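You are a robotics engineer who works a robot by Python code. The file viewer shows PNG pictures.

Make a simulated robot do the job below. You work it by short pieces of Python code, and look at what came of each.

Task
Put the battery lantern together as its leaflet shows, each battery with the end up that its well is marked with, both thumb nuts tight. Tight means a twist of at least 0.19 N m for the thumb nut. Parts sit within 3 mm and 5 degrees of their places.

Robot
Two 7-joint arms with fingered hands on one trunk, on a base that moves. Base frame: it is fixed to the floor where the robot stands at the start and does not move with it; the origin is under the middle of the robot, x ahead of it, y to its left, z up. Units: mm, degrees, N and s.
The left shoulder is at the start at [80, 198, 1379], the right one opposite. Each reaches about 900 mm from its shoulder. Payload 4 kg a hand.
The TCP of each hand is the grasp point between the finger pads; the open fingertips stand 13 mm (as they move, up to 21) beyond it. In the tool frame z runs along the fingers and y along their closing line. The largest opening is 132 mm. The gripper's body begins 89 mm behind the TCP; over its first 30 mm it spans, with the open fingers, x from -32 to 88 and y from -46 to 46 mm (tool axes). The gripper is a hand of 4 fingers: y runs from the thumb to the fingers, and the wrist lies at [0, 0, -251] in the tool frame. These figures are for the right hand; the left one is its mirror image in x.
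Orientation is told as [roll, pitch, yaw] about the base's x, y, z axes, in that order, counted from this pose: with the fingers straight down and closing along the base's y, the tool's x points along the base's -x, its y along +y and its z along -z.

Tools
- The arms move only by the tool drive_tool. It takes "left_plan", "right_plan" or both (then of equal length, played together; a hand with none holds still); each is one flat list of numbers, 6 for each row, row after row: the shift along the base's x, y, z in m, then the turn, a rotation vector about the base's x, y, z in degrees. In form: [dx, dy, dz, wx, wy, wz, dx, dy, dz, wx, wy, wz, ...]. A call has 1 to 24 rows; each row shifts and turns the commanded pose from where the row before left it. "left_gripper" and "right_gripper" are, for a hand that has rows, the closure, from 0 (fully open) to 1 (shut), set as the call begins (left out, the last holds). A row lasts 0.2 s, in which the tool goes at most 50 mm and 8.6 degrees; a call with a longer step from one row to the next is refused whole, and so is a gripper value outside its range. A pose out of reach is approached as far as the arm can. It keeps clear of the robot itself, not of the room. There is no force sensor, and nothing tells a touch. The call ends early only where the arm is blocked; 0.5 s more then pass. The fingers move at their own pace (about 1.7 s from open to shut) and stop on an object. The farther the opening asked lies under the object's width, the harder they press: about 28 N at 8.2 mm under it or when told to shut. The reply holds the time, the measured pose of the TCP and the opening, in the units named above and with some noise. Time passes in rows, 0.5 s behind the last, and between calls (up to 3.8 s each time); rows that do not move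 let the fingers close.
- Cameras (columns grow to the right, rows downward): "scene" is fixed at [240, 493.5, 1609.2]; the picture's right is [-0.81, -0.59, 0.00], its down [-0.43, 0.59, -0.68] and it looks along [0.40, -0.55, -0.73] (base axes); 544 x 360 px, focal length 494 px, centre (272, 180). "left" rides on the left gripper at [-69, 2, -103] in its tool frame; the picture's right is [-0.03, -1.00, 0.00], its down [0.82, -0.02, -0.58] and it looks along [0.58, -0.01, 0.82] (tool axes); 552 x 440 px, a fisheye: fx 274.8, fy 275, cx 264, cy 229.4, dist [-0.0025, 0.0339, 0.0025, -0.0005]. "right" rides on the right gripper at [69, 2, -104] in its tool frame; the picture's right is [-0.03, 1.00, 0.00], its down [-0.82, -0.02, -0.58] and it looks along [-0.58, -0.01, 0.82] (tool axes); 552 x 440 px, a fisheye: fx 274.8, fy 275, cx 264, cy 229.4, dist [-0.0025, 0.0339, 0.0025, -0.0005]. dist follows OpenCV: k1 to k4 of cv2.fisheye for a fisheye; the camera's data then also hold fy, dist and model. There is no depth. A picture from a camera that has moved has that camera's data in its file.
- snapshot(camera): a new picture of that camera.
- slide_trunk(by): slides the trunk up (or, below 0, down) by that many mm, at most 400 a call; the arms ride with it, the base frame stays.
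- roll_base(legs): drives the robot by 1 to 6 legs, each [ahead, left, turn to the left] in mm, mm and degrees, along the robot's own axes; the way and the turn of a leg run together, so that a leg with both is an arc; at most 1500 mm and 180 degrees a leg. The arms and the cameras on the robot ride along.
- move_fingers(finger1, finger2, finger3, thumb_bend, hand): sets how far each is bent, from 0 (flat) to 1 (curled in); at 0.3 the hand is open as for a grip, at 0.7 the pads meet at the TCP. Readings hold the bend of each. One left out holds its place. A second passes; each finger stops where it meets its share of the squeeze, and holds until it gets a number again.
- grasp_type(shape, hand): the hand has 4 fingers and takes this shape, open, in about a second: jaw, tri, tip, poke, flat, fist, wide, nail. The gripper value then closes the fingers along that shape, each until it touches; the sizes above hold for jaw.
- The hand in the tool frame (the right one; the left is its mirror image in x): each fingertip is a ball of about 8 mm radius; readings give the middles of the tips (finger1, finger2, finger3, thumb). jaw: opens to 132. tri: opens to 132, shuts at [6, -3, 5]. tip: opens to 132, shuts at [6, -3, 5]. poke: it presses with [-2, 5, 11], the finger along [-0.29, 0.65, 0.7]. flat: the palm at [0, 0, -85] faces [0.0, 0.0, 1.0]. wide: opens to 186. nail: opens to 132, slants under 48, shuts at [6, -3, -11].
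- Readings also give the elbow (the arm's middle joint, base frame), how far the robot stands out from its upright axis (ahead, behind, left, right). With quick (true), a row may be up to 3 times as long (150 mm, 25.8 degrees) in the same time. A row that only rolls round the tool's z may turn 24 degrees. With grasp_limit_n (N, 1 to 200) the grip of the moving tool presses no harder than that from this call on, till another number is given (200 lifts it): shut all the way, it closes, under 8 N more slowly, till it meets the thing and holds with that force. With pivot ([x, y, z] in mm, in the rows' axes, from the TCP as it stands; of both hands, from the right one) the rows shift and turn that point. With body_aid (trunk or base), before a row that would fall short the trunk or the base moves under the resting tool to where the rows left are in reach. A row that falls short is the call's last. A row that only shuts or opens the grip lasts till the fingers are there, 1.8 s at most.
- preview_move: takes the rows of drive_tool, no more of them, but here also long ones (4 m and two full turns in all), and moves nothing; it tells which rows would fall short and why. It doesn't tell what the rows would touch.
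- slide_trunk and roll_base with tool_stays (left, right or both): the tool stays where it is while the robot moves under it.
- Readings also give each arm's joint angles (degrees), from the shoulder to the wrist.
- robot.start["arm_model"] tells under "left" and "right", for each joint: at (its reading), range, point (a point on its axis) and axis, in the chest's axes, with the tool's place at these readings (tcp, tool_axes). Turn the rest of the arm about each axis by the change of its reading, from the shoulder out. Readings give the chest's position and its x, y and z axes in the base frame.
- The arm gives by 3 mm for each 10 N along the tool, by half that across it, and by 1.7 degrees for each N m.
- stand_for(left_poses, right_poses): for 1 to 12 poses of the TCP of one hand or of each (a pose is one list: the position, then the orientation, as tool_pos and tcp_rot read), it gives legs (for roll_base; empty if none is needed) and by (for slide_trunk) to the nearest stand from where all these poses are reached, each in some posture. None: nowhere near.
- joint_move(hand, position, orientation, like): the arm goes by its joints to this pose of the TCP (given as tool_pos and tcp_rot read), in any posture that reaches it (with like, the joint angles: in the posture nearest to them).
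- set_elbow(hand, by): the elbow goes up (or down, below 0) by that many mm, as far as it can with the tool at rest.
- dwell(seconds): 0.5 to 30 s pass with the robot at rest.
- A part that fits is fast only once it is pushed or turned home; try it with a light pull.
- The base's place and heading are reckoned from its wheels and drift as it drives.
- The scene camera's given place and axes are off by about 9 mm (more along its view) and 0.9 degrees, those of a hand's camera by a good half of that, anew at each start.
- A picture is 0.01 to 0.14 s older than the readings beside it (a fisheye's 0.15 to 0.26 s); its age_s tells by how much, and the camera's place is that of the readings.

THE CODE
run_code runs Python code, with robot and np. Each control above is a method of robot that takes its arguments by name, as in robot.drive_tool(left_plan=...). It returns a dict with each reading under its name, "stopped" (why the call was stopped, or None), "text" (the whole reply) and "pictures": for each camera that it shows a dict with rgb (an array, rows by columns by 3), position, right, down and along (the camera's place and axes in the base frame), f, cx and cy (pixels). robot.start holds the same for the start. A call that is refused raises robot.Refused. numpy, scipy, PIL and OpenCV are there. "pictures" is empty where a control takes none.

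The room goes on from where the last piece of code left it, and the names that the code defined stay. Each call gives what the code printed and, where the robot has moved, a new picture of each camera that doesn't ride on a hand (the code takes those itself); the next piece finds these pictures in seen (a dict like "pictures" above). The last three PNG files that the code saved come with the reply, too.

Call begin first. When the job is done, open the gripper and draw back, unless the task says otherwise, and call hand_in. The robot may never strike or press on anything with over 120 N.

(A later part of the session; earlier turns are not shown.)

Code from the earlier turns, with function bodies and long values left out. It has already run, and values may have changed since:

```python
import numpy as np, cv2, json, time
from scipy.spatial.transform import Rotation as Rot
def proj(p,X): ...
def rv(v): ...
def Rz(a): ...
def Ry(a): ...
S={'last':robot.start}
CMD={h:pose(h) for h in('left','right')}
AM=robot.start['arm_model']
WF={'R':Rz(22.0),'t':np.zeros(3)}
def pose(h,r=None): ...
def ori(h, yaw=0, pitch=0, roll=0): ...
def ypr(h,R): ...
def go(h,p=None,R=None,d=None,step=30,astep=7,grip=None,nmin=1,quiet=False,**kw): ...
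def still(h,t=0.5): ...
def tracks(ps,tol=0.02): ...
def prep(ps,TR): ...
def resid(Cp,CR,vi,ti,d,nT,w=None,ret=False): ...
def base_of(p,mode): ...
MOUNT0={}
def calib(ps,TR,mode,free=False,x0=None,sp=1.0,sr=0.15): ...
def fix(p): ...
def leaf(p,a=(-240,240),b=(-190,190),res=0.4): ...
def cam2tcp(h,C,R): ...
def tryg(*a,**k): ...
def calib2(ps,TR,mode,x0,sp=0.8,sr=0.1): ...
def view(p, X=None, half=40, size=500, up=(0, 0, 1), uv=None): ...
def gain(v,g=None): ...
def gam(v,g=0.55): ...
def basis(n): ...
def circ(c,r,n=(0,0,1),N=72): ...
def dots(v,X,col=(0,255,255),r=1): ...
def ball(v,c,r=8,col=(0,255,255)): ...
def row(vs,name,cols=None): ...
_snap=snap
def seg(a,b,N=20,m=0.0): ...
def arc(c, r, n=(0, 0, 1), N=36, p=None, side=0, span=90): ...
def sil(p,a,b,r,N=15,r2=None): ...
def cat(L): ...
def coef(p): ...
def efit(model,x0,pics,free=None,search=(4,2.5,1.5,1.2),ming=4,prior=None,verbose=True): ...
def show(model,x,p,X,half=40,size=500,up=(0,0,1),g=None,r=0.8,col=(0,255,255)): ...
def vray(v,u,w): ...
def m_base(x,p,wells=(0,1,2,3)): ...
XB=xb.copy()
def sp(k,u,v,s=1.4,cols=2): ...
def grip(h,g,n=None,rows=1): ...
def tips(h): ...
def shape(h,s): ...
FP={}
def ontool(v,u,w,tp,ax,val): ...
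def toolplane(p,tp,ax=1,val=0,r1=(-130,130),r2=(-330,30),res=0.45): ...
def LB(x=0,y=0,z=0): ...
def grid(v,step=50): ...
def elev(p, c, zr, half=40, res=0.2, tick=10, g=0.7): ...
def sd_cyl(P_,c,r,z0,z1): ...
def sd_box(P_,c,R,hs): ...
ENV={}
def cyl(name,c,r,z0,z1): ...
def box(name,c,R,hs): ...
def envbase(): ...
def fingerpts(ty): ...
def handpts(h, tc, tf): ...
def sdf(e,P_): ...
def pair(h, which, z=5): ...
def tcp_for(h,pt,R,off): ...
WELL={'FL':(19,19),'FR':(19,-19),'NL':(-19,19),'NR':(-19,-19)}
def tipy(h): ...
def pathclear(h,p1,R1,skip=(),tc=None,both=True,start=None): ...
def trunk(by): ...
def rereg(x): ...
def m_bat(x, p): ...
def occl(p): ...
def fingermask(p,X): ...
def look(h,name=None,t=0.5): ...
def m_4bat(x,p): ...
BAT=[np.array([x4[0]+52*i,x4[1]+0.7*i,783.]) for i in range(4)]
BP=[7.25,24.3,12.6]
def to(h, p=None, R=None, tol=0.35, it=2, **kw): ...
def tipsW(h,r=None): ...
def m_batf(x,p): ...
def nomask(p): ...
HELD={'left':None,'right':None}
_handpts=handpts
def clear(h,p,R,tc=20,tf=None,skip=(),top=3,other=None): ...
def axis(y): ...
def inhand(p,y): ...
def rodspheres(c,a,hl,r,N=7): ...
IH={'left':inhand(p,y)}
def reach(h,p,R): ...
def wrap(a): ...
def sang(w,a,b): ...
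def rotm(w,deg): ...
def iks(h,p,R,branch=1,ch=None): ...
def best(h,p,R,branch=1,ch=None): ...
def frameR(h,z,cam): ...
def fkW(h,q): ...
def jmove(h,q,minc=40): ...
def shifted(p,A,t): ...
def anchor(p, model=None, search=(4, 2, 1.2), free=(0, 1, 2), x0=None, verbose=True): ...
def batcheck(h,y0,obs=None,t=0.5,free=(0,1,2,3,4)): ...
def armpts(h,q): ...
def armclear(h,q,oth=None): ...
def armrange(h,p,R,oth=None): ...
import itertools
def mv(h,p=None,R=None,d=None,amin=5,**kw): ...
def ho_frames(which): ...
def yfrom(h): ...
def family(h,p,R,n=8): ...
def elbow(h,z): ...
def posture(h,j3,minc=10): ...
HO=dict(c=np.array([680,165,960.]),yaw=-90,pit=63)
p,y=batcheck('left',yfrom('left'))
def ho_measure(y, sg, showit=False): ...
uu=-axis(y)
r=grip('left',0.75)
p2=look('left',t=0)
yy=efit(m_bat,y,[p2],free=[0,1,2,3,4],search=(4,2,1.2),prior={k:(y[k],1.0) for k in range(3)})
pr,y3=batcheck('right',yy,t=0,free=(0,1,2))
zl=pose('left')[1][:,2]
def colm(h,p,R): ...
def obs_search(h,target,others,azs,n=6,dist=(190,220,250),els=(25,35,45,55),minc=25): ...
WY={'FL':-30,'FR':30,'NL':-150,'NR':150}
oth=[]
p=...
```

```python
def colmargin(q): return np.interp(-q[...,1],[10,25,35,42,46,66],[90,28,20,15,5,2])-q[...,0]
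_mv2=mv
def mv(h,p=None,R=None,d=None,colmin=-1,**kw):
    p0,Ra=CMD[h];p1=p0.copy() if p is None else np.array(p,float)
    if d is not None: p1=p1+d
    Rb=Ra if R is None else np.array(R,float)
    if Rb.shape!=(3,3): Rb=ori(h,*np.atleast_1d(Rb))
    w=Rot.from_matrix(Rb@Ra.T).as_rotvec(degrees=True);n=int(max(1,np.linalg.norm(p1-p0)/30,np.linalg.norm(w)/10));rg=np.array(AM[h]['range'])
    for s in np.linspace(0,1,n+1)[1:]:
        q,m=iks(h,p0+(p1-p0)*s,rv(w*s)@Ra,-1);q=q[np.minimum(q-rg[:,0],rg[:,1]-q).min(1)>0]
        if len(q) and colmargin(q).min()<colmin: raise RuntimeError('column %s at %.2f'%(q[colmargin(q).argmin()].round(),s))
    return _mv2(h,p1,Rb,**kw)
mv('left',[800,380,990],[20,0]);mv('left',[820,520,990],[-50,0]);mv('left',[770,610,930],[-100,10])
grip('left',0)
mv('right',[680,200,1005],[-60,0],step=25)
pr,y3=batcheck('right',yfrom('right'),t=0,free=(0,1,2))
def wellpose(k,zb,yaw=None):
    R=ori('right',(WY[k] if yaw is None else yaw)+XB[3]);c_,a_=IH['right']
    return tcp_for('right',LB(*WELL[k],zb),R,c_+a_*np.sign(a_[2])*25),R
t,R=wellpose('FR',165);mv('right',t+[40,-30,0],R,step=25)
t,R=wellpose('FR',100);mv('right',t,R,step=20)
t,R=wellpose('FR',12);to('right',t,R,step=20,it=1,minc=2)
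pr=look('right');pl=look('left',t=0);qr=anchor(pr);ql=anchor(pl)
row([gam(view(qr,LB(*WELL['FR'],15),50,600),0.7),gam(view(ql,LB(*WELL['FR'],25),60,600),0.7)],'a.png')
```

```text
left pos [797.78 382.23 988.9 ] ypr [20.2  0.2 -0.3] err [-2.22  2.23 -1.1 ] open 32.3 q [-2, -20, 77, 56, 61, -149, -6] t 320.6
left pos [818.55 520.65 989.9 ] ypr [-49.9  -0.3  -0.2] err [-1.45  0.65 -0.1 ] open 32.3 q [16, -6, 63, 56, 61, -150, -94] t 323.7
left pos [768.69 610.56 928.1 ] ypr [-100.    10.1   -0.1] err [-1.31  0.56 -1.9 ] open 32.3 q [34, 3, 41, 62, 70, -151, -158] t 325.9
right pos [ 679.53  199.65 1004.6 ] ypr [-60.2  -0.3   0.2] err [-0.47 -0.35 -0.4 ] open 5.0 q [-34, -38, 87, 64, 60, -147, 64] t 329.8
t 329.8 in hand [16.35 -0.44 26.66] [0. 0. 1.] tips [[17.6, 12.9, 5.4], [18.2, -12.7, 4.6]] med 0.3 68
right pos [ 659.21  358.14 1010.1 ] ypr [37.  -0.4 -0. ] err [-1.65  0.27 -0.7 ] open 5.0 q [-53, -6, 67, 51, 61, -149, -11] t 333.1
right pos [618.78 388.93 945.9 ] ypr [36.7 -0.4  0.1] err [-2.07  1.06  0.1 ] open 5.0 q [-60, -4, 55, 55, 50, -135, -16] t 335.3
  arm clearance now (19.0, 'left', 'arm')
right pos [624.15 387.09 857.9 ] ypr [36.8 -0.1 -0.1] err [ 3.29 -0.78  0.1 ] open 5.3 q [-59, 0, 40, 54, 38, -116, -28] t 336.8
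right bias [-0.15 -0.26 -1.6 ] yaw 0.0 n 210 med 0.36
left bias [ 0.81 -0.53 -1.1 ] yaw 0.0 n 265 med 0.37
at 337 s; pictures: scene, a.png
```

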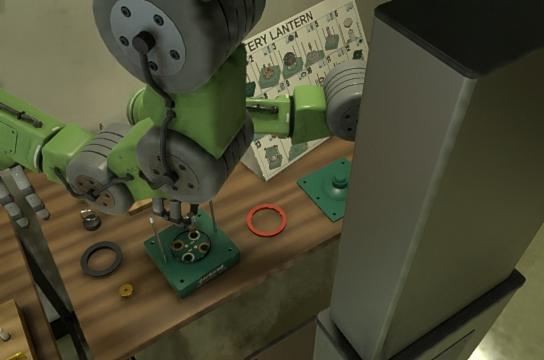

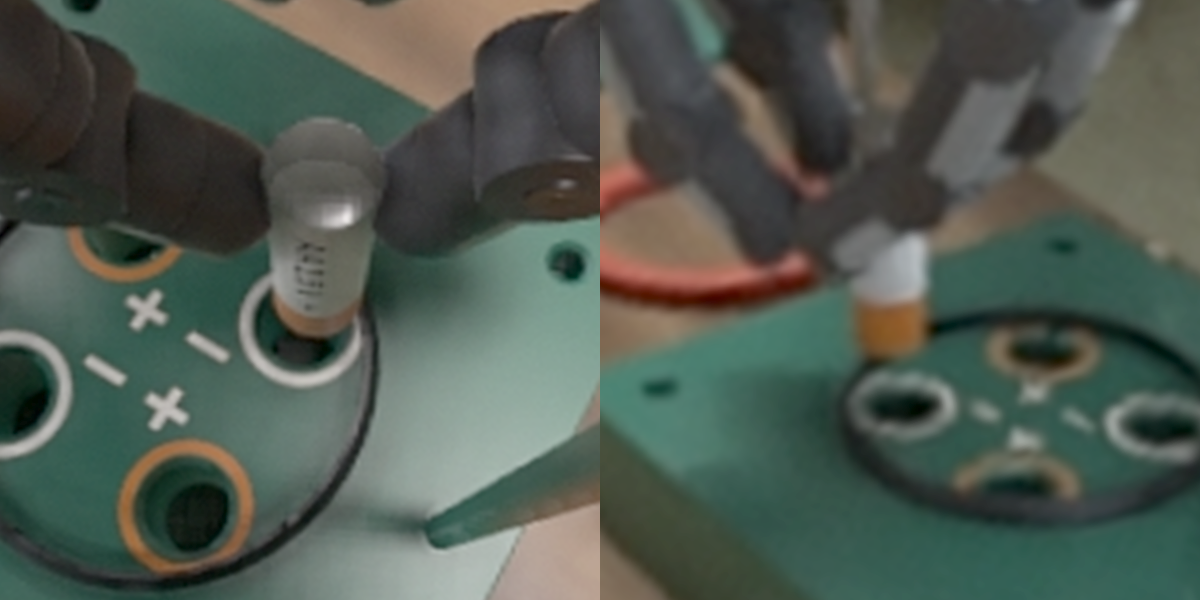

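```python
def tiltax(tx,ty):
    a=np.array([np.tan(np.radians(tx)),np.tan(np.radians(ty)),1.]);return a/np.linalg.norm(a)
def mk_vbat(plus_up,zcut=None):
    def m(x,p):
        b=x[:3];a=tiltax(x[3],x[4]);r=7.25;Lb=48.6;bd=(Lb-11.7) if plus_up else 11.7
        L=sil(p,b+a*2,b+a*(Lb-2),r,18)+[arc(b,r,a,14,p,1,70),arc(b+a*bd,r,a,12,p,1,60),arc(b+a*Lb,r-0.2,a,12,p,-1,70)]
        return L
    return m
def ring_model(extra=()):
    # base model without the points that the held part or placed parts hide
    def m(x,p): return m_base(x,p)
    return m
def with_occ(p,sph):
    q=dict(p);q['occ']=np.vstack([occl(p),sph]);return q
def heldW(h):
    t,R=pose(h);return np.c_[HELD[h][:,:3]@R.T+t,HELD[h][:,3]+1]
PLACED=[]
def anch(p,h=None,**k):
    sph=[np.zeros((0,4))]+PLACED+[rodspheres(LB(0,s,72),np.array([0,0,1.]),72,4,30) for s in(58,-58)]
    if h and HELD[h] is not None:
        H=heldW(h);sph.append(np.vstack([H,(H[1:]+H[:-1])/2]))
    q=anchor(with_occ(p,np.vstack(sph)),**k);return q
def well_measure(k,plus_up,pics=('right','left'),save_to=None,t=0.5):
    qs=[]
    for i,h in enumerate(pics): qs.append(anch(look(h,t=t if i==0 else 0),'right',verbose=False))
    tc,R=qs[0]['tcp'];c_,a_=IH['right'];up=-R@a_*np.sign(a_[2]);b=tc+R@c_-up*24.3
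    m=mk_vbat(plus_up);x0=np.r_[b,np.degrees(up[:2]/up[2])]
    x=efit(m,x0,[nomask(q) if i==0 else q for i,q in enumerate(qs)],search=(5,3,1.5,1.2),prior={2:(b[2],0.7),3:(x0[3],1.5),4:(x0[4],1.5)},verbose=False)
    w=LB(*WELL[k]);e=x[:3]-w
    print('bottom-well',e,'tilt',x[3:],'| pred',b-w,'bias',[q['bias'].round(1).tolist() for q in qs],'med',[np.median(abs(a[o[3]])).round(2) for a,o in zip(S['fit']['e'],S['fit']['obs'])],'cmd-true',CMD['right'][0]-tc)
    if save_to:
        vs=[show(m,x,q,x[:3]+[0,0,10],35,450,g=0.7) for q in qs]
        for v in vs: dots(v,circ(w,8.47,N=40),(255,0,255),0.8)
        row(vs,save_to)
    return e,x
e,x=well_measure('FR',False,t=0)
go('right',d=[-e[0],-e[1],3.5-e[2]],step=6,quiet=True)
e,x=well_measure('FR',False,save_to='a.png')
```

```text
bottom-well [ 2.27 -1.89 15.78] tilt [-0.54 -0.35] | pred [ 2.09 -1.99 14.3 ] bias [[-0.1, -0.2, -1.6], [0.9, -0.3, -1.0]] med [np.float64(0.12), np.float64(0.2)] cmd-true [-2.06  1.94 -1.6 ]
bottom-well [-2.5  -0.97  2.92] tilt [1.22 1.44] | pred [-1.45  0.11  1.9 ] bias [[0.9, -0.1, -0.6], [0.5, -0.8, -1.3]] med [np.float64(0.34), np.float64(0.17)] cmd-true [-0.74  1.67 -1.48]
at 339 s; pictures: scene, a.png
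```

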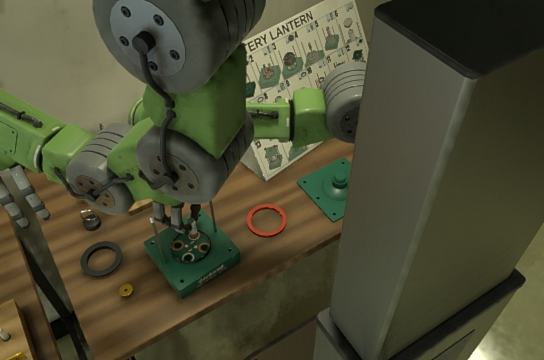

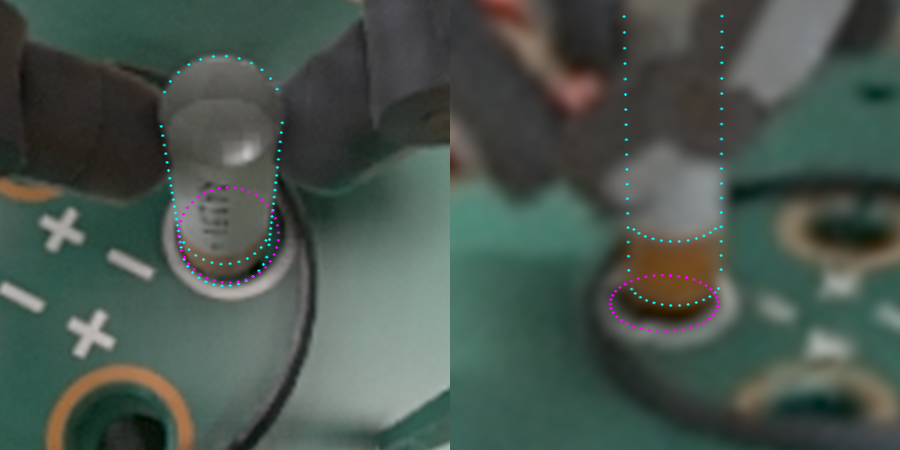

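```python
go('right',d=[0,0,4],step=6,quiet=True)
def truepose(h,t=0.5):
    q=anch(look(h,t=t),h,verbose=False);return q['tcp'][0],q
rec=[]
for d in([0,0,0],[1,0,0],[1,0,0],[-1,0,0],[-1,0,0],[0,1,0],[0,-1,0],[0,-1,0],[0,1,0],[0,0,-2],[0,0,2]):
    if any(d): go('right',d=d,quiet=True)
    tp,q=truepose('right');rec.append(np.r_[d,tp-CMD['right'][0],pose('right')[0]-CMD['right'][0],ypr('right',pose('right')[1])])
    print(rec[-1],S['last']['right_joint angles'],S['last']['chest position'])
```

```text
[ 0.    0.    0.    1.21 -1.58  0.73  1.54 -2.56  0.18 36.8  -0.   -0.2 ] [-60.3, 0.4, 39.4, 53.6, 37.5, -114.3, -28.7] [374.3, 69.0, 1393.9]
[ 1.    0.    0.    0.6  -1.5   2.    1.41 -1.78 -0.02 36.8  -0.   -0.2 ] [-60.3, 0.4, 39.6, 53.6, 37.6, -114.5, -28.6] [374.3, 69.0, 1393.9]
[ 1.    0.    0.    0.83 -1.82  2.31  1.62 -1.29  1.68 36.8  -0.   -0.2 ] [-60.1, 0.5, 39.6, 53.5, 37.6, -114.6, -28.7] [374.2, 69.0, 1393.9]
[-1.    0.    0.    0.37 -1.46  1.85 -0.   -1.48  0.88 36.8  -0.   -0.2 ] [-60.3, 0.4, 39.6, 53.6, 37.6, -114.5, -28.6] [374.2, 69.0, 1393.9]
[-1.    0.    0.    0.33 -1.65  1.1   1.22 -0.42  0.88 36.8  -0.   -0.2 ] [-60.4, 0.3, 39.6, 53.6, 37.5, -114.4, -28.6] [374.3, 69.0, 1393.9]
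[ 0.    1.    0.    0.41 -1.3   1.53  1.5  -1.85  0.98 36.8  -0.   -0.2 ] [-60.5, 0.6, 39.5, 53.4, 37.5, -114.3, -28.5] [374.2, 68.9, 1393.9]
[ 0.   -1.    0.    0.15 -1.8   1.9   0.87 -0.89  0.88 36.8  -0.   -0.2 ] [-60.4, 0.2, 39.7, 53.7, 37.6, -114.6, -28.4] [374.3, 69.0, 1393.9]
[ 0.   -1.    0.    0.03 -1.55  1.23  1.2  -1.26  0.38 36.8  -0.   -0.2 ] [-60.4, 0.0, 39.7, 53.8, 37.6, -114.5, -28.5] [374.3, 69.0, 1393.9]
[ 0.    1.    0.    0.16 -1.35  1.42  0.61 -0.24  0.58 36.8  -0.   -0.2 ] [-60.4, 0.3, 39.6, 53.6, 37.6, -114.5, -28.5] [374.3, 69.1, 1393.9]
[ 0.    0.   -2.    0.89 -1.61  1.81  1.63 -0.37 -0.22 36.8  -0.   -0.2 ] [-60.4, 0.4, 39.4, 53.5, 37.4, -114.1, -28.8] [374.2, 69.0, 1393.9]
[ 0.    0.    2.    0.71 -2.5   1.19  0.48 -2.33  0.28 36.8  -0.   -0.2 ] [-60.3, 0.1, 39.7, 53.7, 37.6, -114.4, -28.6] [374.3, 69.0, 1393.9]
at 350 s; pictures: scene
```

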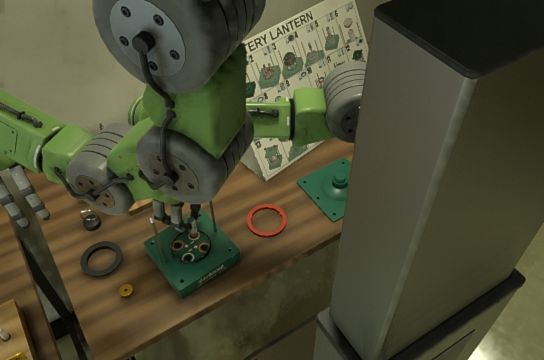

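```python
KF={h:dict(off=np.zeros(3),var=4.,at=CMD[h],last=None,lastc=None) for h in CMD}
def kf_predict(h):
    k=KF[h];p,R=CMD[h];d=np.linalg.norm(p-k['at'][0]);a=np.linalg.norm(Rot.from_matrix(R@k['at'][1].T).as_rotvec(degrees=True))
    if d+a>1e-6: k['var']=min(4,k['var']+0.15**2+(0.012*d)**2+(0.03*a)**2)
    k['at']=CMD[h]
def kf_meas(h,m,key):
    k=KF[h];kf_predict(h)
    if k[key] is not None and np.linalg.norm(m-k[key])<0.25: return
    k[key]=m.copy();g=k['var']/(k['var']+0.36);k['off']=k['off']+g*(m-CMD[h][0]-k['off']);k['var']*=1-g
def est(h):
    kf_meas(h,pose(h)[0],'last');return CMD[h][0]+KF[h]['off'],pose(h)[1]
def sync(h=None):
    for k in ([h] if h else ['left','right']):
        CMD[k]=pose(k);KF[k]=dict(off=np.zeros(3),var=0.5,at=CMD[k],last=CMD[k][0].copy(),lastc=None)
def look(h,name=None,t=0.5):
    if t: still(h,t)
    p=_snap(h,name);R=p['tcp'][1]
    kf_meas(h,p['position']-R@MOUNT0[h][0],'lastc');p['tcp']=est(h)
    p=fix(p);h2='left' if h=='right' else 'right';p['oth']=(h2,est(h2),tipy(h2));return p
def tipsW(h):
    t,R=est(h);return tips(h)@R.T+t
def heldW(h):
    t,R=est(h);return np.c_[HELD[h][:,:3]@R.T+t,HELD[h][:,3]+1]
def to(h,p=None,R=None,**kw):
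    # aim so that the estimated true pose is the one asked for
    pe,Rm=est(h);p=pe if p is None else np.array(p,float)
    if R is None: Rc=CMD[h][1]
    else:
        R=np.array(R,float)
        if R.shape!=(3,3): R=ori(h,*np.atleast_1d(R))
        Rc=R@Rm.T@CMD[h][1]
    return mv(h,p-KF[h]['off'],Rc,**kw)
def rereg(x):
    A=Rz(XB[3]-x[3]);t=XB[:3]-A@np.array([x[0],x[1],XB[2]]);WF['R']=A@WF['R'];WF['t']=A@WF['t']+t
    for h in CMD: CMD[h]=(A@CMD[h][0]+t,A@CMD[h][1]);KF[h]['at']=CMD[h];KF[h]['last']=pose(h)[0];KF[h]['lastc']=None
e,x=well_measure('FR',False,save_to='a.png')
```

```text
bottom-well [-1.86  0.47  6.82] tilt [-0.84 -0.33] | pred [-1.89 -0.06  5.8 ] bias [[-0.1, 0.2, -0.8], [0.6, -0.7, -1.1]] med [np.float64(0.21), np.float64(0.25)] cmd-true [-0.3   1.84 -1.38]
at 350 s; pictures: scene, a.png
```

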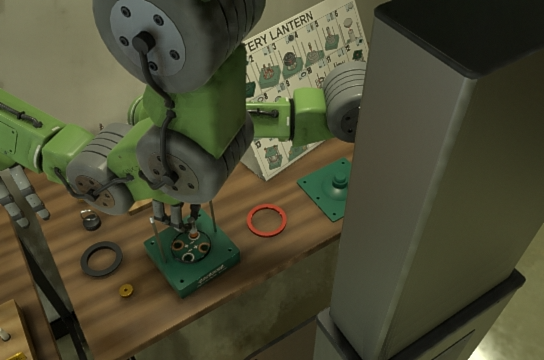

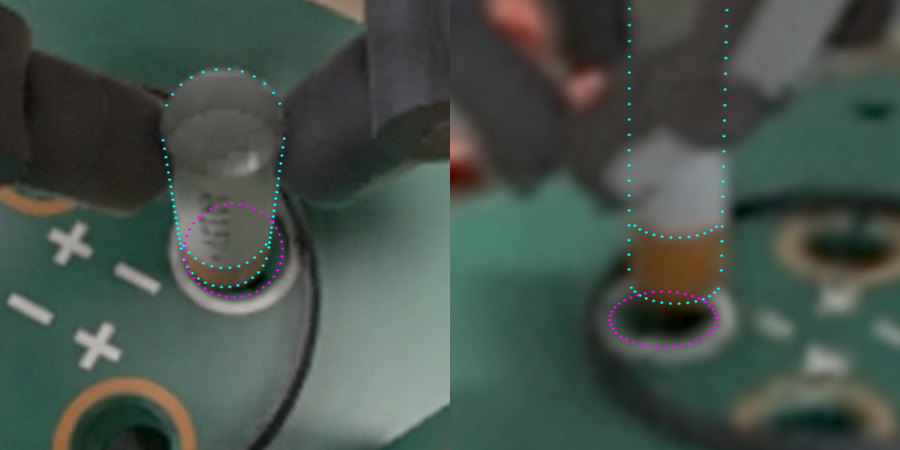

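```python
go('right',d=[1.8,-0.3,-2.5],quiet=True)
e,x=well_measure('FR',False)
pa=look('right',t=0)
if np.hypot(*e[:2])<0.9:
    go('right',d=[-e[0]*0.7,-e[1]*0.7,-e[2]-8],step=3,quiet=True)
pr=look('right');pl=look('left',t=0);print(tips('right').tolist())
def toolview(p,h,off,half=35,size=450,g=0.7):
    t,R=p['tcp'];return gam(view(p,t+R@np.array(off,float),half,size,up=R@np.array([0,0,-1.])),g)
row([toolview(pa,'right',[18,0,25]),toolview(pr,'right',[18,0,25]),gam(view(pl,LB(*WELL['FR'],15),40,450),0.7)],'a.png')
```

```text
bottom-well [-2.15 -2.33  3.51] tilt [2.33 2.81] | pred [-0.02 -0.63  3.19] bias [[0.3, 0.2, -0.6], [0.6, -0.7, -1.1]] med [np.float64(0.22), np.float64(0.23)] cmd-true [-0.37  2.11 -1.27]
[[17.6, 12.9, 5.4], [-17.8, 7.0, 5.7], [-17.7, -6.5, 4.9], [18.1, -12.9, 5.7]]
at 352 s; pictures: scene, a.png
```

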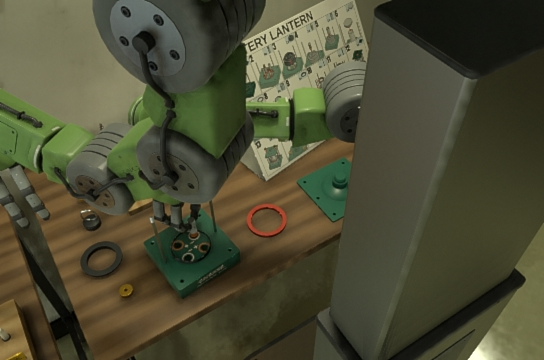

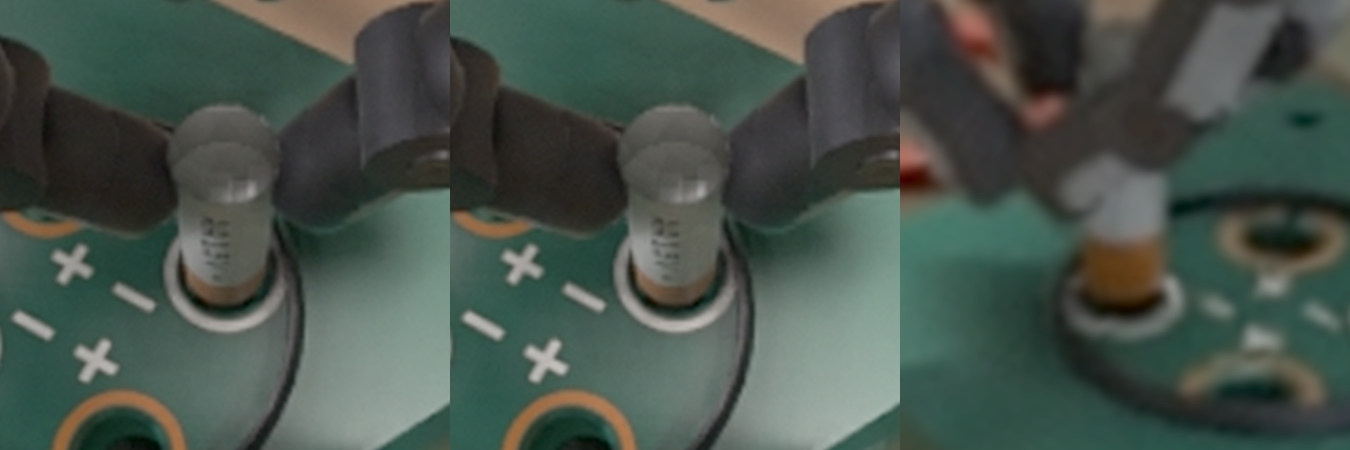

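```python
go('right',d=[0,0.3,-11],step=3,quiet=True)
pr=look('right');pl=look('left',t=0);print(tips('right').tolist())
row([toolview(pa,'right',[18,0,25]),toolview(pr,'right',[18,0,25]),gam(view(pl,LB(*WELL['FR'],15),40,450),0.7)],'a.png')
```

```text
[[17.6, 12.9, 5.4], [-17.8, 7.0, 5.7], [-17.7, -6.5, 4.9], [18.1, -12.9, 5.7]]
at 354 s; pictures: scene, a.png
```

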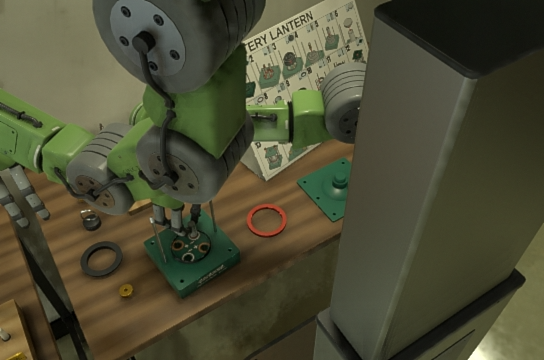

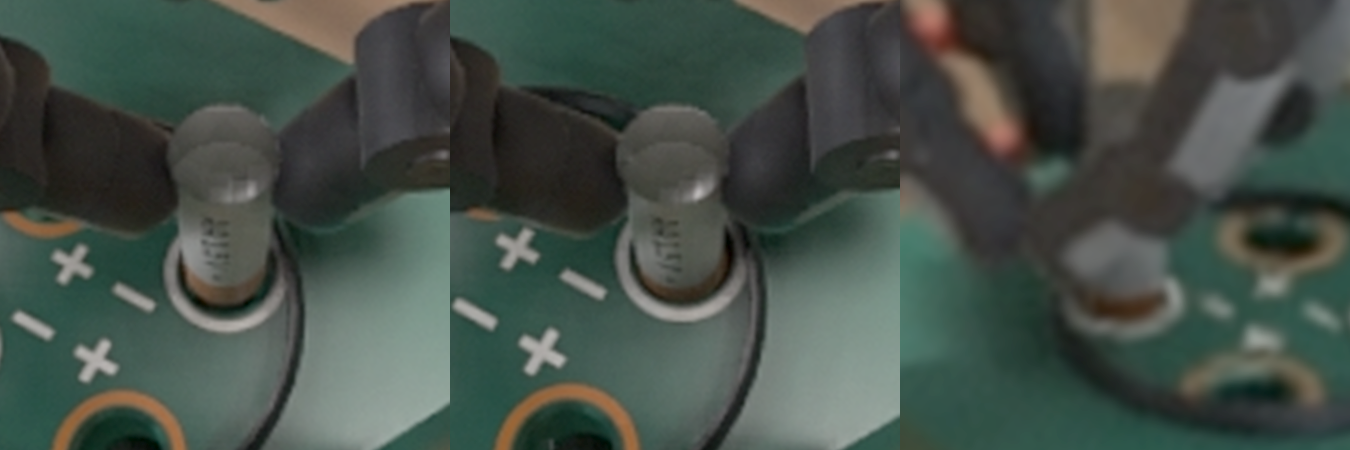

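```python
mv('right',d=[0,0,-15],step=4,skip=['held'],minc=1)
pr=look('right')
grip('right',0.83);HELD['right']=None
pr2=look('right');print(tips('right').tolist())
mv('right',d=[0,0,30],step=10,minc=0)
pr3=look('right');pl=look('left',t=0)
qr=anch(pr3);ql=anch(pl)
def m_top(x,p):
    c=x[:3];return [arc(c,7.1,N=24)]+sil(p,c-[0,0,2],c-[0,0,12],7.25,6)
xt=efit(m_top,LB(*WELL['FR'],21),[qr,ql],search=(5,3,1.5));print(xt-LB(*WELL['FR']))
row([toolview(pr,'right',[18,0,25],size=350),toolview(pr2,'right',[18,0,25],size=350),show(m_top,xt,qr,xt,35,350,g=0.7),show(m_top,xt,ql,xt,35,350,g=0.7)],'a.png')
```

```text
clearance (10.9, 'tieR', 'camera', np.float64(1.0))
right pos [620.66 388.82 820.8 ] ypr [36.8 -0.1 -0.3] err [ 0.27 -0.94 -0.22] open 3.9 q [-60, 2, 34, 51, 34, -108, -31] t 354.7
[[18.4, 19.1, 6.5], [-17.9, 18.2, 4.8], [-17.3, -19.0, 5.1], [17.5, -19.1, 5.3]]
right pos [622.42 390.06 849.  ] ypr [36.8 -0.  -0.2] err [ 2.04  0.3  -2.02] open 22.4 q [-60, 0, 39, 53, 37, -114, -28] t 357.9
  arm clearance now (17.8, 'left', 'arm')
right bias [ 0.12 -0.11 -0.46] yaw 0.0 n 174 med 0.36
left bias [ 0.78 -0.46 -0.85] yaw 0.0 n 243 med 0.38
fit [607.13 376.17 817.58] | sd [0.1  0.08 0.26] | med [0.22, 0.29] n [35, 14]
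[ 0.18 -0.75 21.08]
at 358 s; pictures: scene, a.png
```

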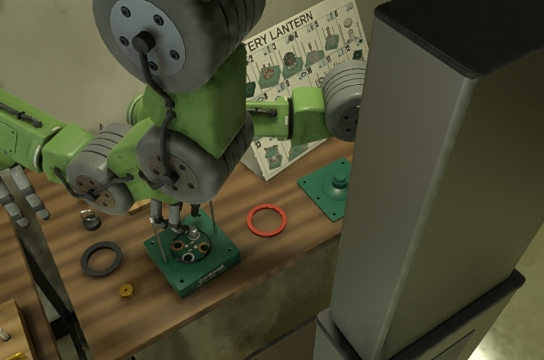

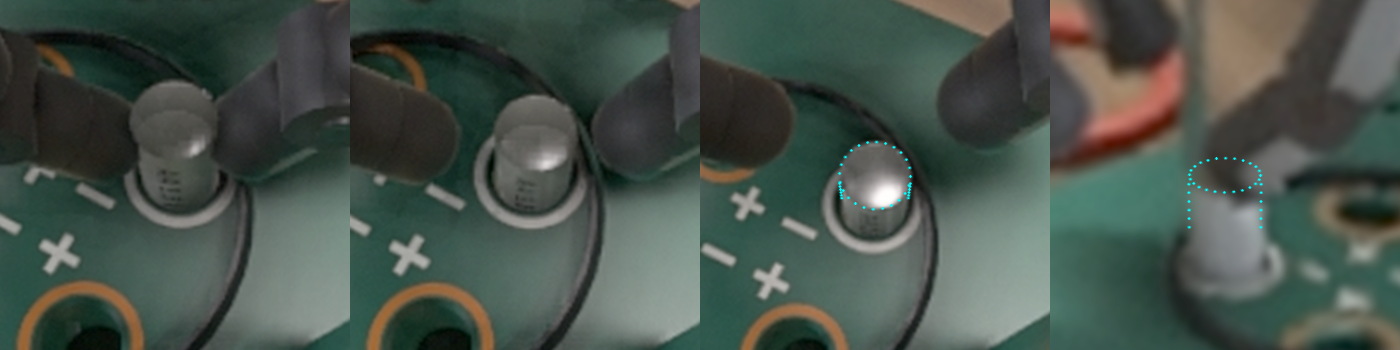

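```python
cyl('wFR',LB(*WELL['FR']),7.3,770,XB[2]+22);PLACED.append(rodspheres(LB(*WELL['FR'],10),np.array([0,0,1.]),12,8.5,4))
ims=[]
for key in(('jaw',0.9),('nail',0.9)):
    p,tp,tt=FP[key];t,R=tp;res=0.15
    U,V=np.meshgrid(np.arange(55,-55,-res),np.arange(-40,25,res));Xs=np.stack([np.full_like(U,18),U,V],-1)
    m=proj(p,Xs@R.T+t).astype(np.float32);im=cv2.remap(p['rgb'],m[...,0],m[...,1],cv2.INTER_LANCZOS4);im=(255*(im/255.)**0.7).astype(np.uint8)
    for a in range(-50,51,10):
        for b in range(-40,21,10): cv2.circle(im,(int((55-a)/res),int((b+40)/res)),3 if a==0 and b==0 else 1,(0,255,255),-1)
    for T_ in tt[tt[:,0]>0]: cv2.circle(im,(int((55-T_[1])/res),int((T_[2]+40)/res)),int(8/res),(255,0,255),1)
    ims.append(im)
row(ims,'a.png')
mv('right',d=[0,0,110],step=25,minc=2);mv('right',[670,300,1000],[20,0]);mv('right',[670,150,1010],[-60,0])
```

```text
right pos [620.18 388.95 959.8 ] ypr [36.7  0.1 -0.2] err [-0.21 -0.81 -1.22] open 22.4 q [-60, -5, 59, 53, 51, -136, -15] t 359.9
right pos [ 671.4   298.07 1002.1 ] ypr [20.2  0.2 -0.2] err [ 1.4  -1.93  2.1 ] open 22.4 q [-47, -18, 74, 57, 59, -147, -2] t 361.2
right pos [ 671.55  151.22 1009.5 ] ypr [-60.2  -0.   -0.2] err [ 1.55  1.22 -0.5 ] open 22.4 q [-28, -48, 91, 70, 60, -148, 59] t 364.1
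at 364 s; pictures: scene, a.png
```

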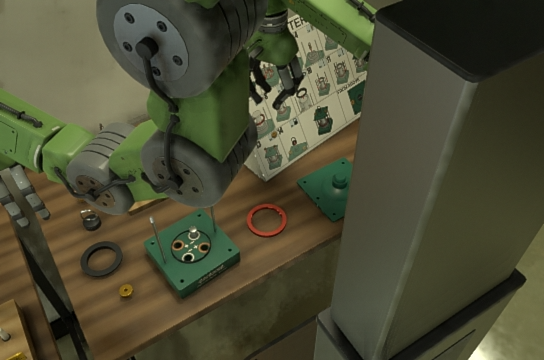

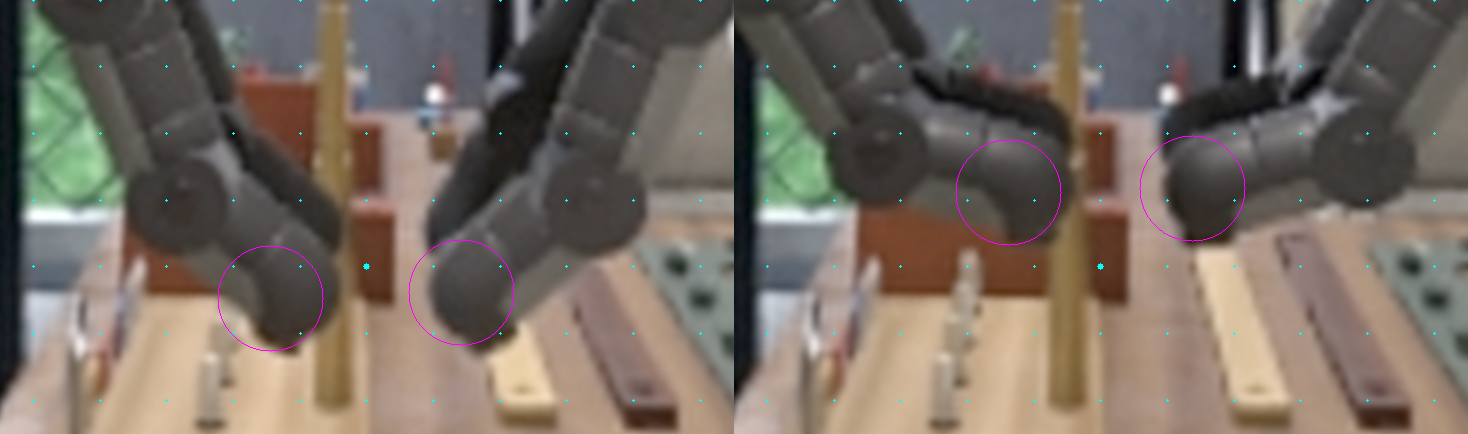

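```python
mv('left',[820,520,990],[-50,0]);mv('left',[830,330,990],[45,0])
shape('left','nail');grip('left',0.845);print(tips('left').tolist(),S['last']['left_opening'])
def pick_prep(i,which,zt=830):
    R=ori('left',90.7);off=pair('left',which,-11);dy=-1.0 if which=='far' else 1.0
    t=tcp_for('left',BAT[i]*[1,1,0]+[0,dy,0],R,off)
    to('left',[t[0],t[1],940],R,quiet=True);to('left',[t[0],t[1],zt],R,quiet=True,minc=4)
    p=look('left');y=efit(m_bat,[*BAT[i][:2],782,90.7,0,*BP],[p],free=[0,1,3],search=(8,4,2,1.2),verbose=False)
    t=tcp_for('left',y[:3]+[0,dy,0],R,off);to('left',[t[0],t[1],793],R,skip=['bat%d'%i],minc=0,step=15,quiet=True)
    p=look('left');y=efit(m_bat,y,[p],free=[0,1,3],search=(3,2,1.2));y2=efit(m_bat,y,[p],free=[0,1,2,3],search=(1.2,))
    print('tips',tipsW('left').round(1).tolist())
    return p,y,R,off,dy
p,y,R,off,dy=pick_prep(1,'far')
v=show(m_bat,y,p,y[:3],60,(700,450),g=0.7)
for c_ in tipsW('left'): ball(v,c_,8,(255,0,255))
row([v],'a.png')
```

```text
left pos [819.93 519.91 989.4 ] ypr [-49.8  -0.1  -0.3] err [-0.07 -0.09 -0.6 ] open 131.2 q [16, -6, 64, 54, 59, -146, -96] t 366.3
left pos [828.68 329.22 987.4 ] ypr [45.1 -0.2 -0.1] err [-1.32 -0.78 -2.6 ] open 131.2 q [-9, -14, 84, 33, 47, -131, 11] t 369.7
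[[-18.3, 17.8, -10.8], [18.4, 18.2, -11.2], [17.5, -17.1, -10.5], [-17.8, -18.4, -10.1]] 20.2
fit [840.45 335.98 782.    90.94   0.     7.25  24.3   12.6 ] | sd [0.05 0.06 0.17] | med [0.23] n [66]
fit [840.5  335.49 782.67  90.83   0.     7.25  24.3   12.6 ] | sd [0.05 0.19 0.24 0.16] | med [0.2] n [66]
tips [[858.7, 298.1, 804.6], [858.5, 334.8, 805.1], [822.4, 333.1, 804.7], [822.8, 297.6, 804.0]]
at 379 s; pictures: scene, a.png
```

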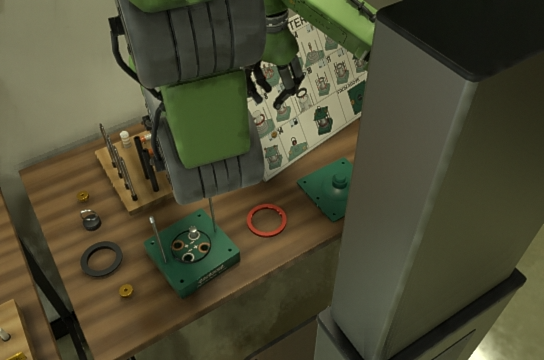

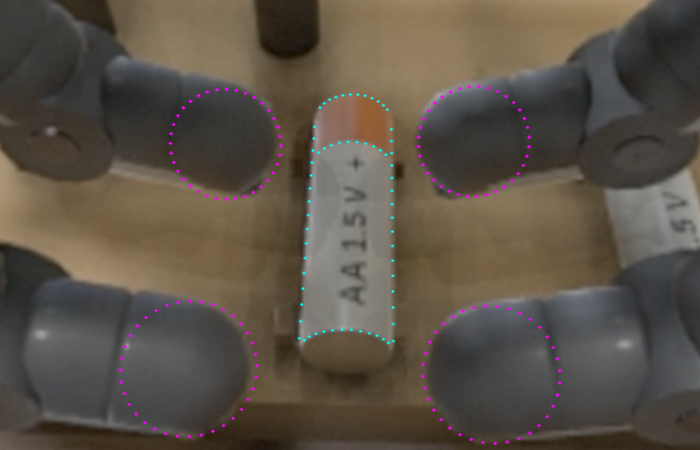

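```python
def pick_finish(i,which,y,R,off,dy,zball=783.1,dx=-0.4):
    t=tcp_for('left',[y[0]+dx,y[1]+dy,zball],R,off)
    to('left',t,R,skip=['bat%d'%i,'tray'],minc=-6,step=6)
    r=grip('left',1,4);print(r['left_opening'],tips('left').tolist())
    k=KF['left'];keep=(k['off'].copy(),k['var'])
    go('left',d=[0,0,7],step=4,quiet=True)
    yy=y.copy();yy[2]+=6;ps=[]
    for t_ in(0.5,5):
        p,yy=batcheck('left',yy,t=t_);ps.append(show(m_batf,yy,p,yy[:3],35,400,g=0.7))
    IH['left']=inhand(p,yy);HELD['left']=rodspheres(*IH['left'],25,7.3);ENV.pop('bat%d'%i,None)
    row(ps,'a.png')
for i in range(4): BAT[i]=np.array([840.5+52*(i-1),335.8+0.7*(i-1),782.3])
for i in(2,3): box('bat%d'%i,BAT[i],np.eye(3),[7.2,25,7.2])
pick_finish(1,'far',y,R,off,dy)
```

```text
clearance (-0.2, 'table', 'farfing', np.float64(1.0))
left pos [839.49 317.82 774.  ] ypr [90.9 -0.1  0.3] err [-0.63 -0.53  0.88] open 19.9 q [-10, 3, 50, 20, 25, -87, 36] t 379.8
2.0 [[-18.6, 4.6, -11.3], [17.7, 13.2, -11.5], [18.4, -13.2, -11.2], [-17.0, -8.6, -11.2]]
t 383.0 in hand [19.36  0.03 -9.13] [ 1.   -0.   -0.01] tips [[17.7, 13.2, -11.5], [18.4, -13.2, -11.2]] med 0.18 74
t 388.0 in hand [19.3   0.03 -9.19] [ 1.   -0.   -0.01] tips [[17.7, 13.2, -11.5], [18.4, -13.2, -11.2]] med 0.16 75
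at 388 s; pictures: scene, a.png
```

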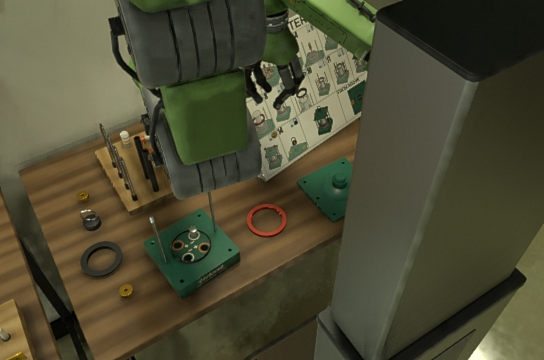

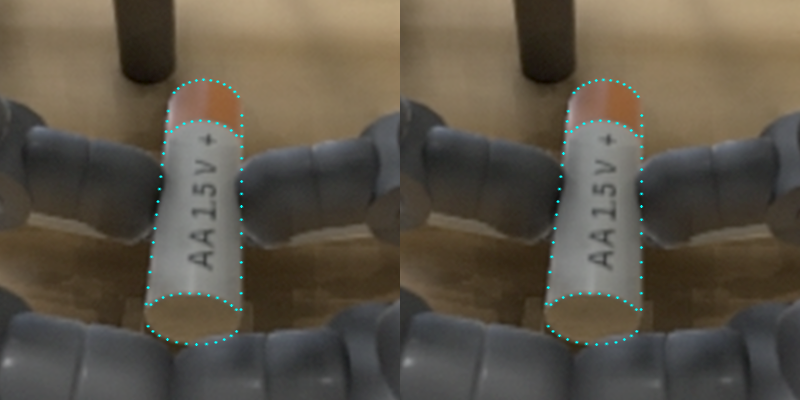

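```python
_fingerpts=fingerpts
def fingerpts_nail(ty):
    J=np.array([[29,-89],[53.8+(ty-14.2)*0.45,-46.6-(ty-14.2)*0.2],[35.7+(ty-14.2),-19.3],[ty,-11]]);out=[]
    for k,(ra,rb,N) in enumerate([(10.5,10.5,9),(10,9,7),(9,8.2,6)]):
        for t in np.linspace(0,1,N): out.append([*(J[k]*(1-t)+J[k+1]*t),ra*(1-t)+rb*t])
    return np.array(out)
def handpts(h,tc,tf):
    global fingerpts
    fingerpts=fingerpts_nail if (S['last'][h+'_shape']=='nail' and max(tc,tf)<33) else _fingerpts
    try: return _handpts(h,tc,tf)
    finally: fingerpts=_fingerpts
def carry_to_handover(which):
    RL,RR,u=ho_frames(which);tl=tcp_for('left',HO['c'],RL,IH['left'][0]);tr=tcp_for('right',HO['c']+u*19,RR,pair('right','cam'))
    p0=CMD['left'][0]
    mv('left',[p0[0],p0[1],935],minc=0,step=25,quiet=True)
    if which=='far': mv('left',[790,300,985],[0,0],quiet=True);mv('left',[705,285,965],[-90,12],quiet=True)
    else: mv('left',[705,285,965],[90,-12],quiet=True)
    p,y=batcheck('left',yfrom('left'),t=0);IH['left']=inhand(p,y)
    tl=tcp_for('left',HO['c'],RL,IH['left'][0])
    mv('left',tl,RL,step=25)
    mv('right',tr+u*35,RR,skip=['held2'],quiet=True)
    p,y=batcheck('left',yfrom('left'));IH['left']=inhand(p,y)
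    return p,y
def standby():
    RL,RR,u=ho_frames('cam');tr=tcp_for('right',HO['c']+u*19,RR,pair('right','cam'))
    mv('right',tr+u*65+[0,-15,0],RR,quiet=True);grip('right',0.78)
def ho_approach(y,sg):
    uu=sg*axis(y);RR2=frameR('right',-uu,-pose('left')[1][:,2])
    to('right',tcp_for('right',y[:3]+uu*18.7,RR2,pair('right','cam')),RR2,skip=['held2'],minc=-1,step=12,quiet=True)
    for it in range(3):
        pr=look('right');t,R=pr['tcp']
        # depth along the battery from the arm's readings, the rest from the right camera
        def m(x,p): return m_batf(np.r_[y[:3]+R@x,y[3:]],p)
        x=efit(m,[0,0,0],[nomask(pr)],free=[0,1],search=(5,3,1.5,1.2),verbose=False)
        y2=np.r_[y[:3]+R@x,y[3:]];e=R.T@(y2[:3]+uu*18.7-t)-pair('right','cam');print('off (tool)',e,'shift',x)
        if np.hypot(*e[:2])<0.55 or it==2: break
        go('right',d=R@np.array([e[0],e[1],0]),quiet=True)
    p=look('left',t=0)
    vs=[show(m_batf,y,p,y[:3]+uu*15,40,400,g=0.7),show(m_batf,y2,pr,y[:3]+uu*15,40,400,g=0.7)]
    for v in vs:
        for c_ in tipsW('right'): ball(v,c_,8,(255,0,255))
    row(vs,'a.png');return y2,e
standby()
p,y=carry_to_handover('far')
y2,e=ho_approach(y,+1)
```

```text
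Traceback (most recent call last):
  File "code82", line 44, in <module>
    standby()
    ~~~~~~~^^
  File "code82", line 27, in standby
    mv('right',tr+u*65+[0,-15,0],RR,quiet=True);grip('right',0.78)
    ~~^^^^^^^^^^^^^^^^^^^^^^^^^^^^^^^^^^^^^^^^^
  File "code72", line 12, in mv
    if len(q) and colmargin(q).min()<colmin: raise RuntimeError('column %s at %.2f'%(q[colmargin(q).argmin()].round(),s))
                                             ^^^^^^^^^^^^^^^^^^^^^^^^^^^^^^^^^^^^^^^^^^^^^^^^^^^^^^^^^^^^^^^^^^^^^^^^^^^^
RuntimeError: column [   5.  -59.   95.   75.   84. -142.   61.] at 1.00
at 388 s; pictures: none, as the robot has not moved
```

```python
def standby():
    RL,RR,u=ho_frames('cam');tr=tcp_for('right',HO['c']+u*19,RR,pair('right','cam'))
    mv('right',tr+u*65,RR,quiet=True,colmin=-3);grip('right',0.78)
standby()
p,y=carry_to_handover('far')
y2,e=ho_approach(y,+1)
```

```text
t 398.7 in hand [20.23  0.03 -8.19] [ 1.   -0.   -0.02] tips [[17.7, 13.2, -11.5], [18.4, -13.2, -11.2]] med 0.16 72
left pos [678.51 167.47 938.2 ] ypr [-90.   62.7  -0.6] err [-1.51  0.58 -0.06] open 2.2 q [-1, -40, 58, 70, 96, -107, -146] t 400.8
t 402.1 in hand [19.92  0.13 -8.37] [ 1.    0.   -0.02] tips [[17.7, 13.2, -11.5], [18.4, -13.2, -11.2]] med 0.13 66
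off (tool) [ 1.3  -0.74  0.3 ] shift [ 1.11 -0.4   0.  ]
off (tool) [ 0.51 -0.39  0.87] shift [ 1.29 -0.67  0.  ]
off (tool) [-0.33  0.68  0.64] shift [0.74 0.04 0.  ]
at 406 s; pictures: scene, a.png
```

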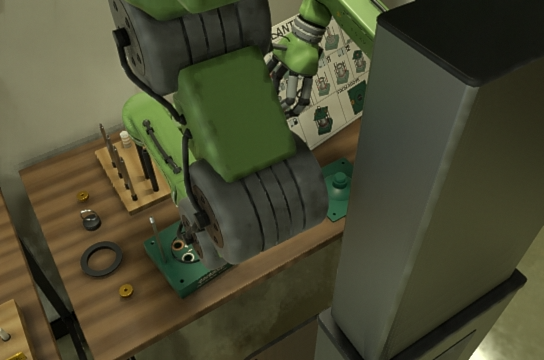

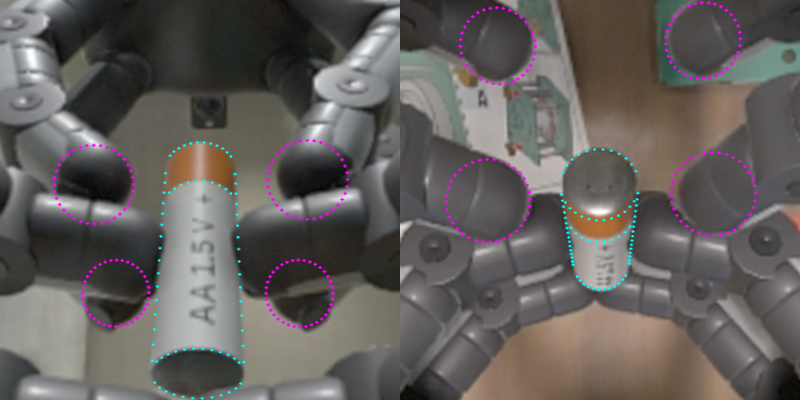

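```python
def ho_finish(y2,e):
    r=grip('right',1,4);print(tips('right').tolist())
    grip('left',0.75);HELD['left']=None;IH.pop('left',None)
    IH['right']=(np.array([18+e[0],0.0,23.7+e[2]]),np.array([0,0,1.]));HELD['right']=rodspheres(*IH['right'],25,7.3)
    pr=look('right');t,R=pr['tcp']
    def m(x,p):
        c_=t+R@x[:3];a=R@tiltax(x[3],x[4])*(1 if axis(y2)@R[:,2]>0 else -1)
        return m_batf(np.r_[c_,np.degrees(np.arctan2(a[1],a[0])),np.degrees(np.arcsin(a[2])),BP],p)
    x=efit(m,[*IH['right'][0],0,0],[nomask(pr)],free=[0,1,3,4],search=(3,1.5,1.2))
    IH['right']=(x[:3],tiltax(x[3],x[4]));HELD['right']=rodspheres(*IH['right'],25,7.3)
    zl=pose('left')[1][:,2];yaw=ypr('left',CMD['left'][1])[0]
    mv('left',CMD['left'][0]-zl*25+[0,0,-5],skip=['held2'],minc=0,step=15,quiet=True,colmin=-4)
    mv('left',[705,300,950],[90,-15] if yaw>0 else [-90,15],quiet=True,colmin=-4)
    if yaw>0: mv('left',[800,380,990],[20,0],quiet=True)
    else: mv('left',[800,380,990],[-60,0],quiet=True)
    mv('left',[820,520,990],[-60,0],quiet=True);mv('left',[780,630,930],[-100,10],quiet=True);grip('left',0)
    return show(m,x,pr,t+R@x[:3],30,400,g=0.7)
def to_well(k,plus_up,yaw=None):
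    yw=(WY[k] if yaw is None else yaw)+XB[3]
    mv('right',[680,200,1005],[-60,0],step=25,quiet=True)
    t,R=wellpose(k,165,yaw)
    if yw>100: mv('right',[670,260,1005],[40,0],quiet=True)
    mv('right',t+[35,-30,0],R,step=25,quiet=True)
    t,R=wellpose(k,100,yaw);mv('right',t,R,step=20,quiet=True)
    t,R=wellpose(k,14,yaw);to('right',t,R,step=20,minc=2)
    return well_measure(k,plus_up,save_to='b.png')
row([ho_finish(y2,e)],'a.png')
e,x=to_well('FL',True)
```

```text
[[18.6, 15.3, 4.6], [-18.1, 7.6, 5.0], [-18.0, -7.5, 5.3], [18.4, -13.8, 5.6]]
fit [16.49  0.2  24.34 -0.11 -0.24] | sd [0.05 0.07 0.12 0.21] | med [0.33] n [61]
  arm clearance now (8.9, 'left', 'arm')
Traceback (most recent call last):
  File "code84", line 26, in to_well
    t,R=wellpose(k,14,yaw);to('right',t,R,step=20,minc=2)
                           ~~^^^^^^^^^^^^^^^^^^^^^^^^^^^^
  File "code75", line 33, in to
    return mv(h,p-KF[h]['off'],Rc,**kw)
  File "code72", line 13, in mv
    return _mv2(h,p1,Rb,**kw)
  File "code59", line 14, in mv
    if c[0]<amin: raise RuntimeError('arm clearance %s at %.2f'%(c,s))
                  ^^^^^^^^^^^^^^^^^^^^^^^^^^^^^^^^^^^^^^^^^^^^^^^^^^^^
RuntimeError: arm clearance (2.9, 'left', 'arm') at 0.50
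at 424 s; pictures: scene, a.png
```

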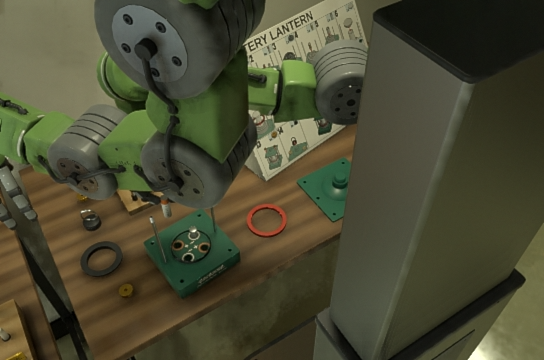

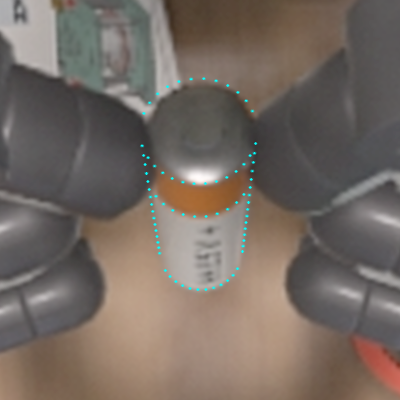

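```python
PARK=([790,720,950],[-103,10])
mv('left',*PARK)
print(tips('right').tolist())
t,R=wellpose('FL',14);to('right',t,R,step=20,minc=2)
e,x=well_measure('FL',True,save_to='b.png')
```

```text
left pos [789.15 719.34 950.4 ] ypr [-102.6    9.7   -0.2] err [-0.85 -0.66  0.4 ] open 132.2 q [42, 28, 22, 53, 66, -147, -172] t 425.8
  arm clearance now (18.2, 'right', 'arm')
[[18.2, 12.4, 4.7], [-18.2, 6.7, 4.6], [-18.0, -6.2, 5.0], [17.9, -14.1, 4.8]]
right pos [616.8  406.55 861.3 ] ypr [-23.1  -0.   -0.2] err [ 2.63 -0.16 -0.85] open 6.0 q [-61, 0, 47, 45, 38, -114, 32] t 427.3
bottom-well [-0.83 -0.6  13.99] tilt [ 0.78 -1.58] | pred [-0.44 -1.72 15.55] bias [[0.0, -0.0, 0.5], [1.1, 0.7, -1.1]] med [np.float64(0.13), np.float64(0.27)] cmd-true [-2.91  0.21  1.46]
at 428 s; pictures: scene, b.png
```

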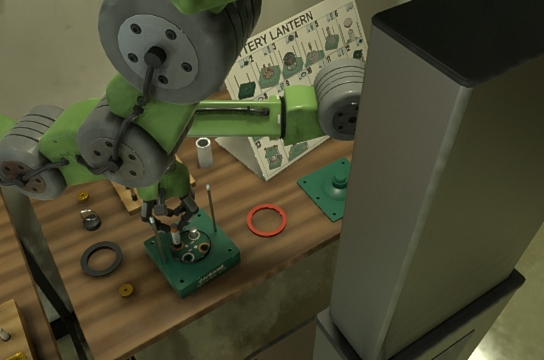

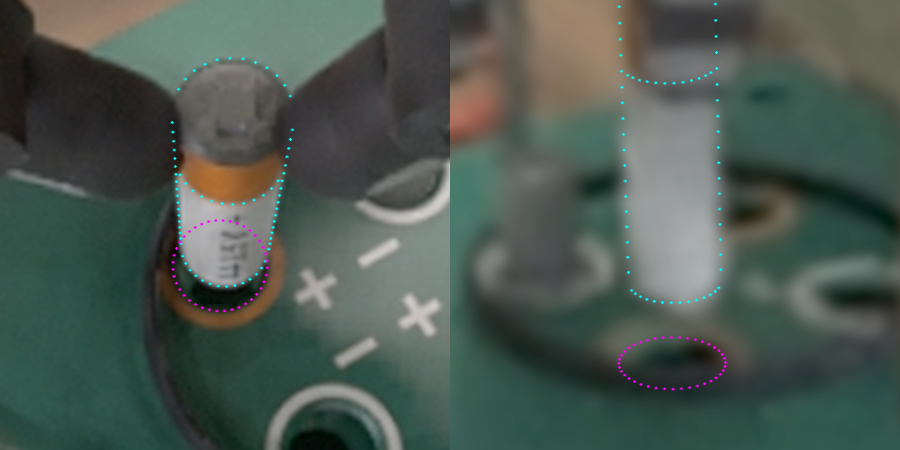

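```python
def well_enter(k,e,x):
    q=anch(look('right',t=0),'right',verbose=False);t,R=q['tcp'];a=-tiltax(x[3],x[4])
    IH['right']=(R.T@(x[:3]-a*24.3-t),R.T@a)
    def pred():
        q=anch(look('right'),'right',verbose=False);t,R=q['tcp'];b=t+R@(IH['right'][0]+24.3*IH['right'][1]);return b-LB(*WELL[k]),q
    go('right',d=[-e[0],-e[1],4-e[2]],step=5,quiet=True)
    e,q=pred();print('pred',e)
    go('right',d=[-e[0]*0.8,-e[1]*0.8,-1],quiet=True)
    e,qa=pred();print('pred',e)
    go('right',d=[-e[0]*0.5,-e[1]*0.5,0],quiet=True)
    go('right',d=[0,0,-e[2]-8],step=3,quiet=True)
    e,qb=pred();print('pred',e,tips('right').tolist());pl=look('left',t=0)
    row([toolview(qa,'right',[18,0,25],size=400),toolview(qb,'right',[18,0,25],size=400),gam(view(pl,LB(*WELL[k],15),40,400),0.7)],'a.png')
    return e
e=well_enter('FL',e,x)
```

```text
pred [-0.55  0.64  4.24]
pred [-0.21 -0.04  3.07]
pred [-0.68 -0.28 -6.86] [[18.2, 12.4, 4.7], [-18.2, 6.7, 4.6], [-18.0, -6.2, 5.0], [17.9, -14.1, 4.8]]
at 432 s; pictures: scene, a.png
```

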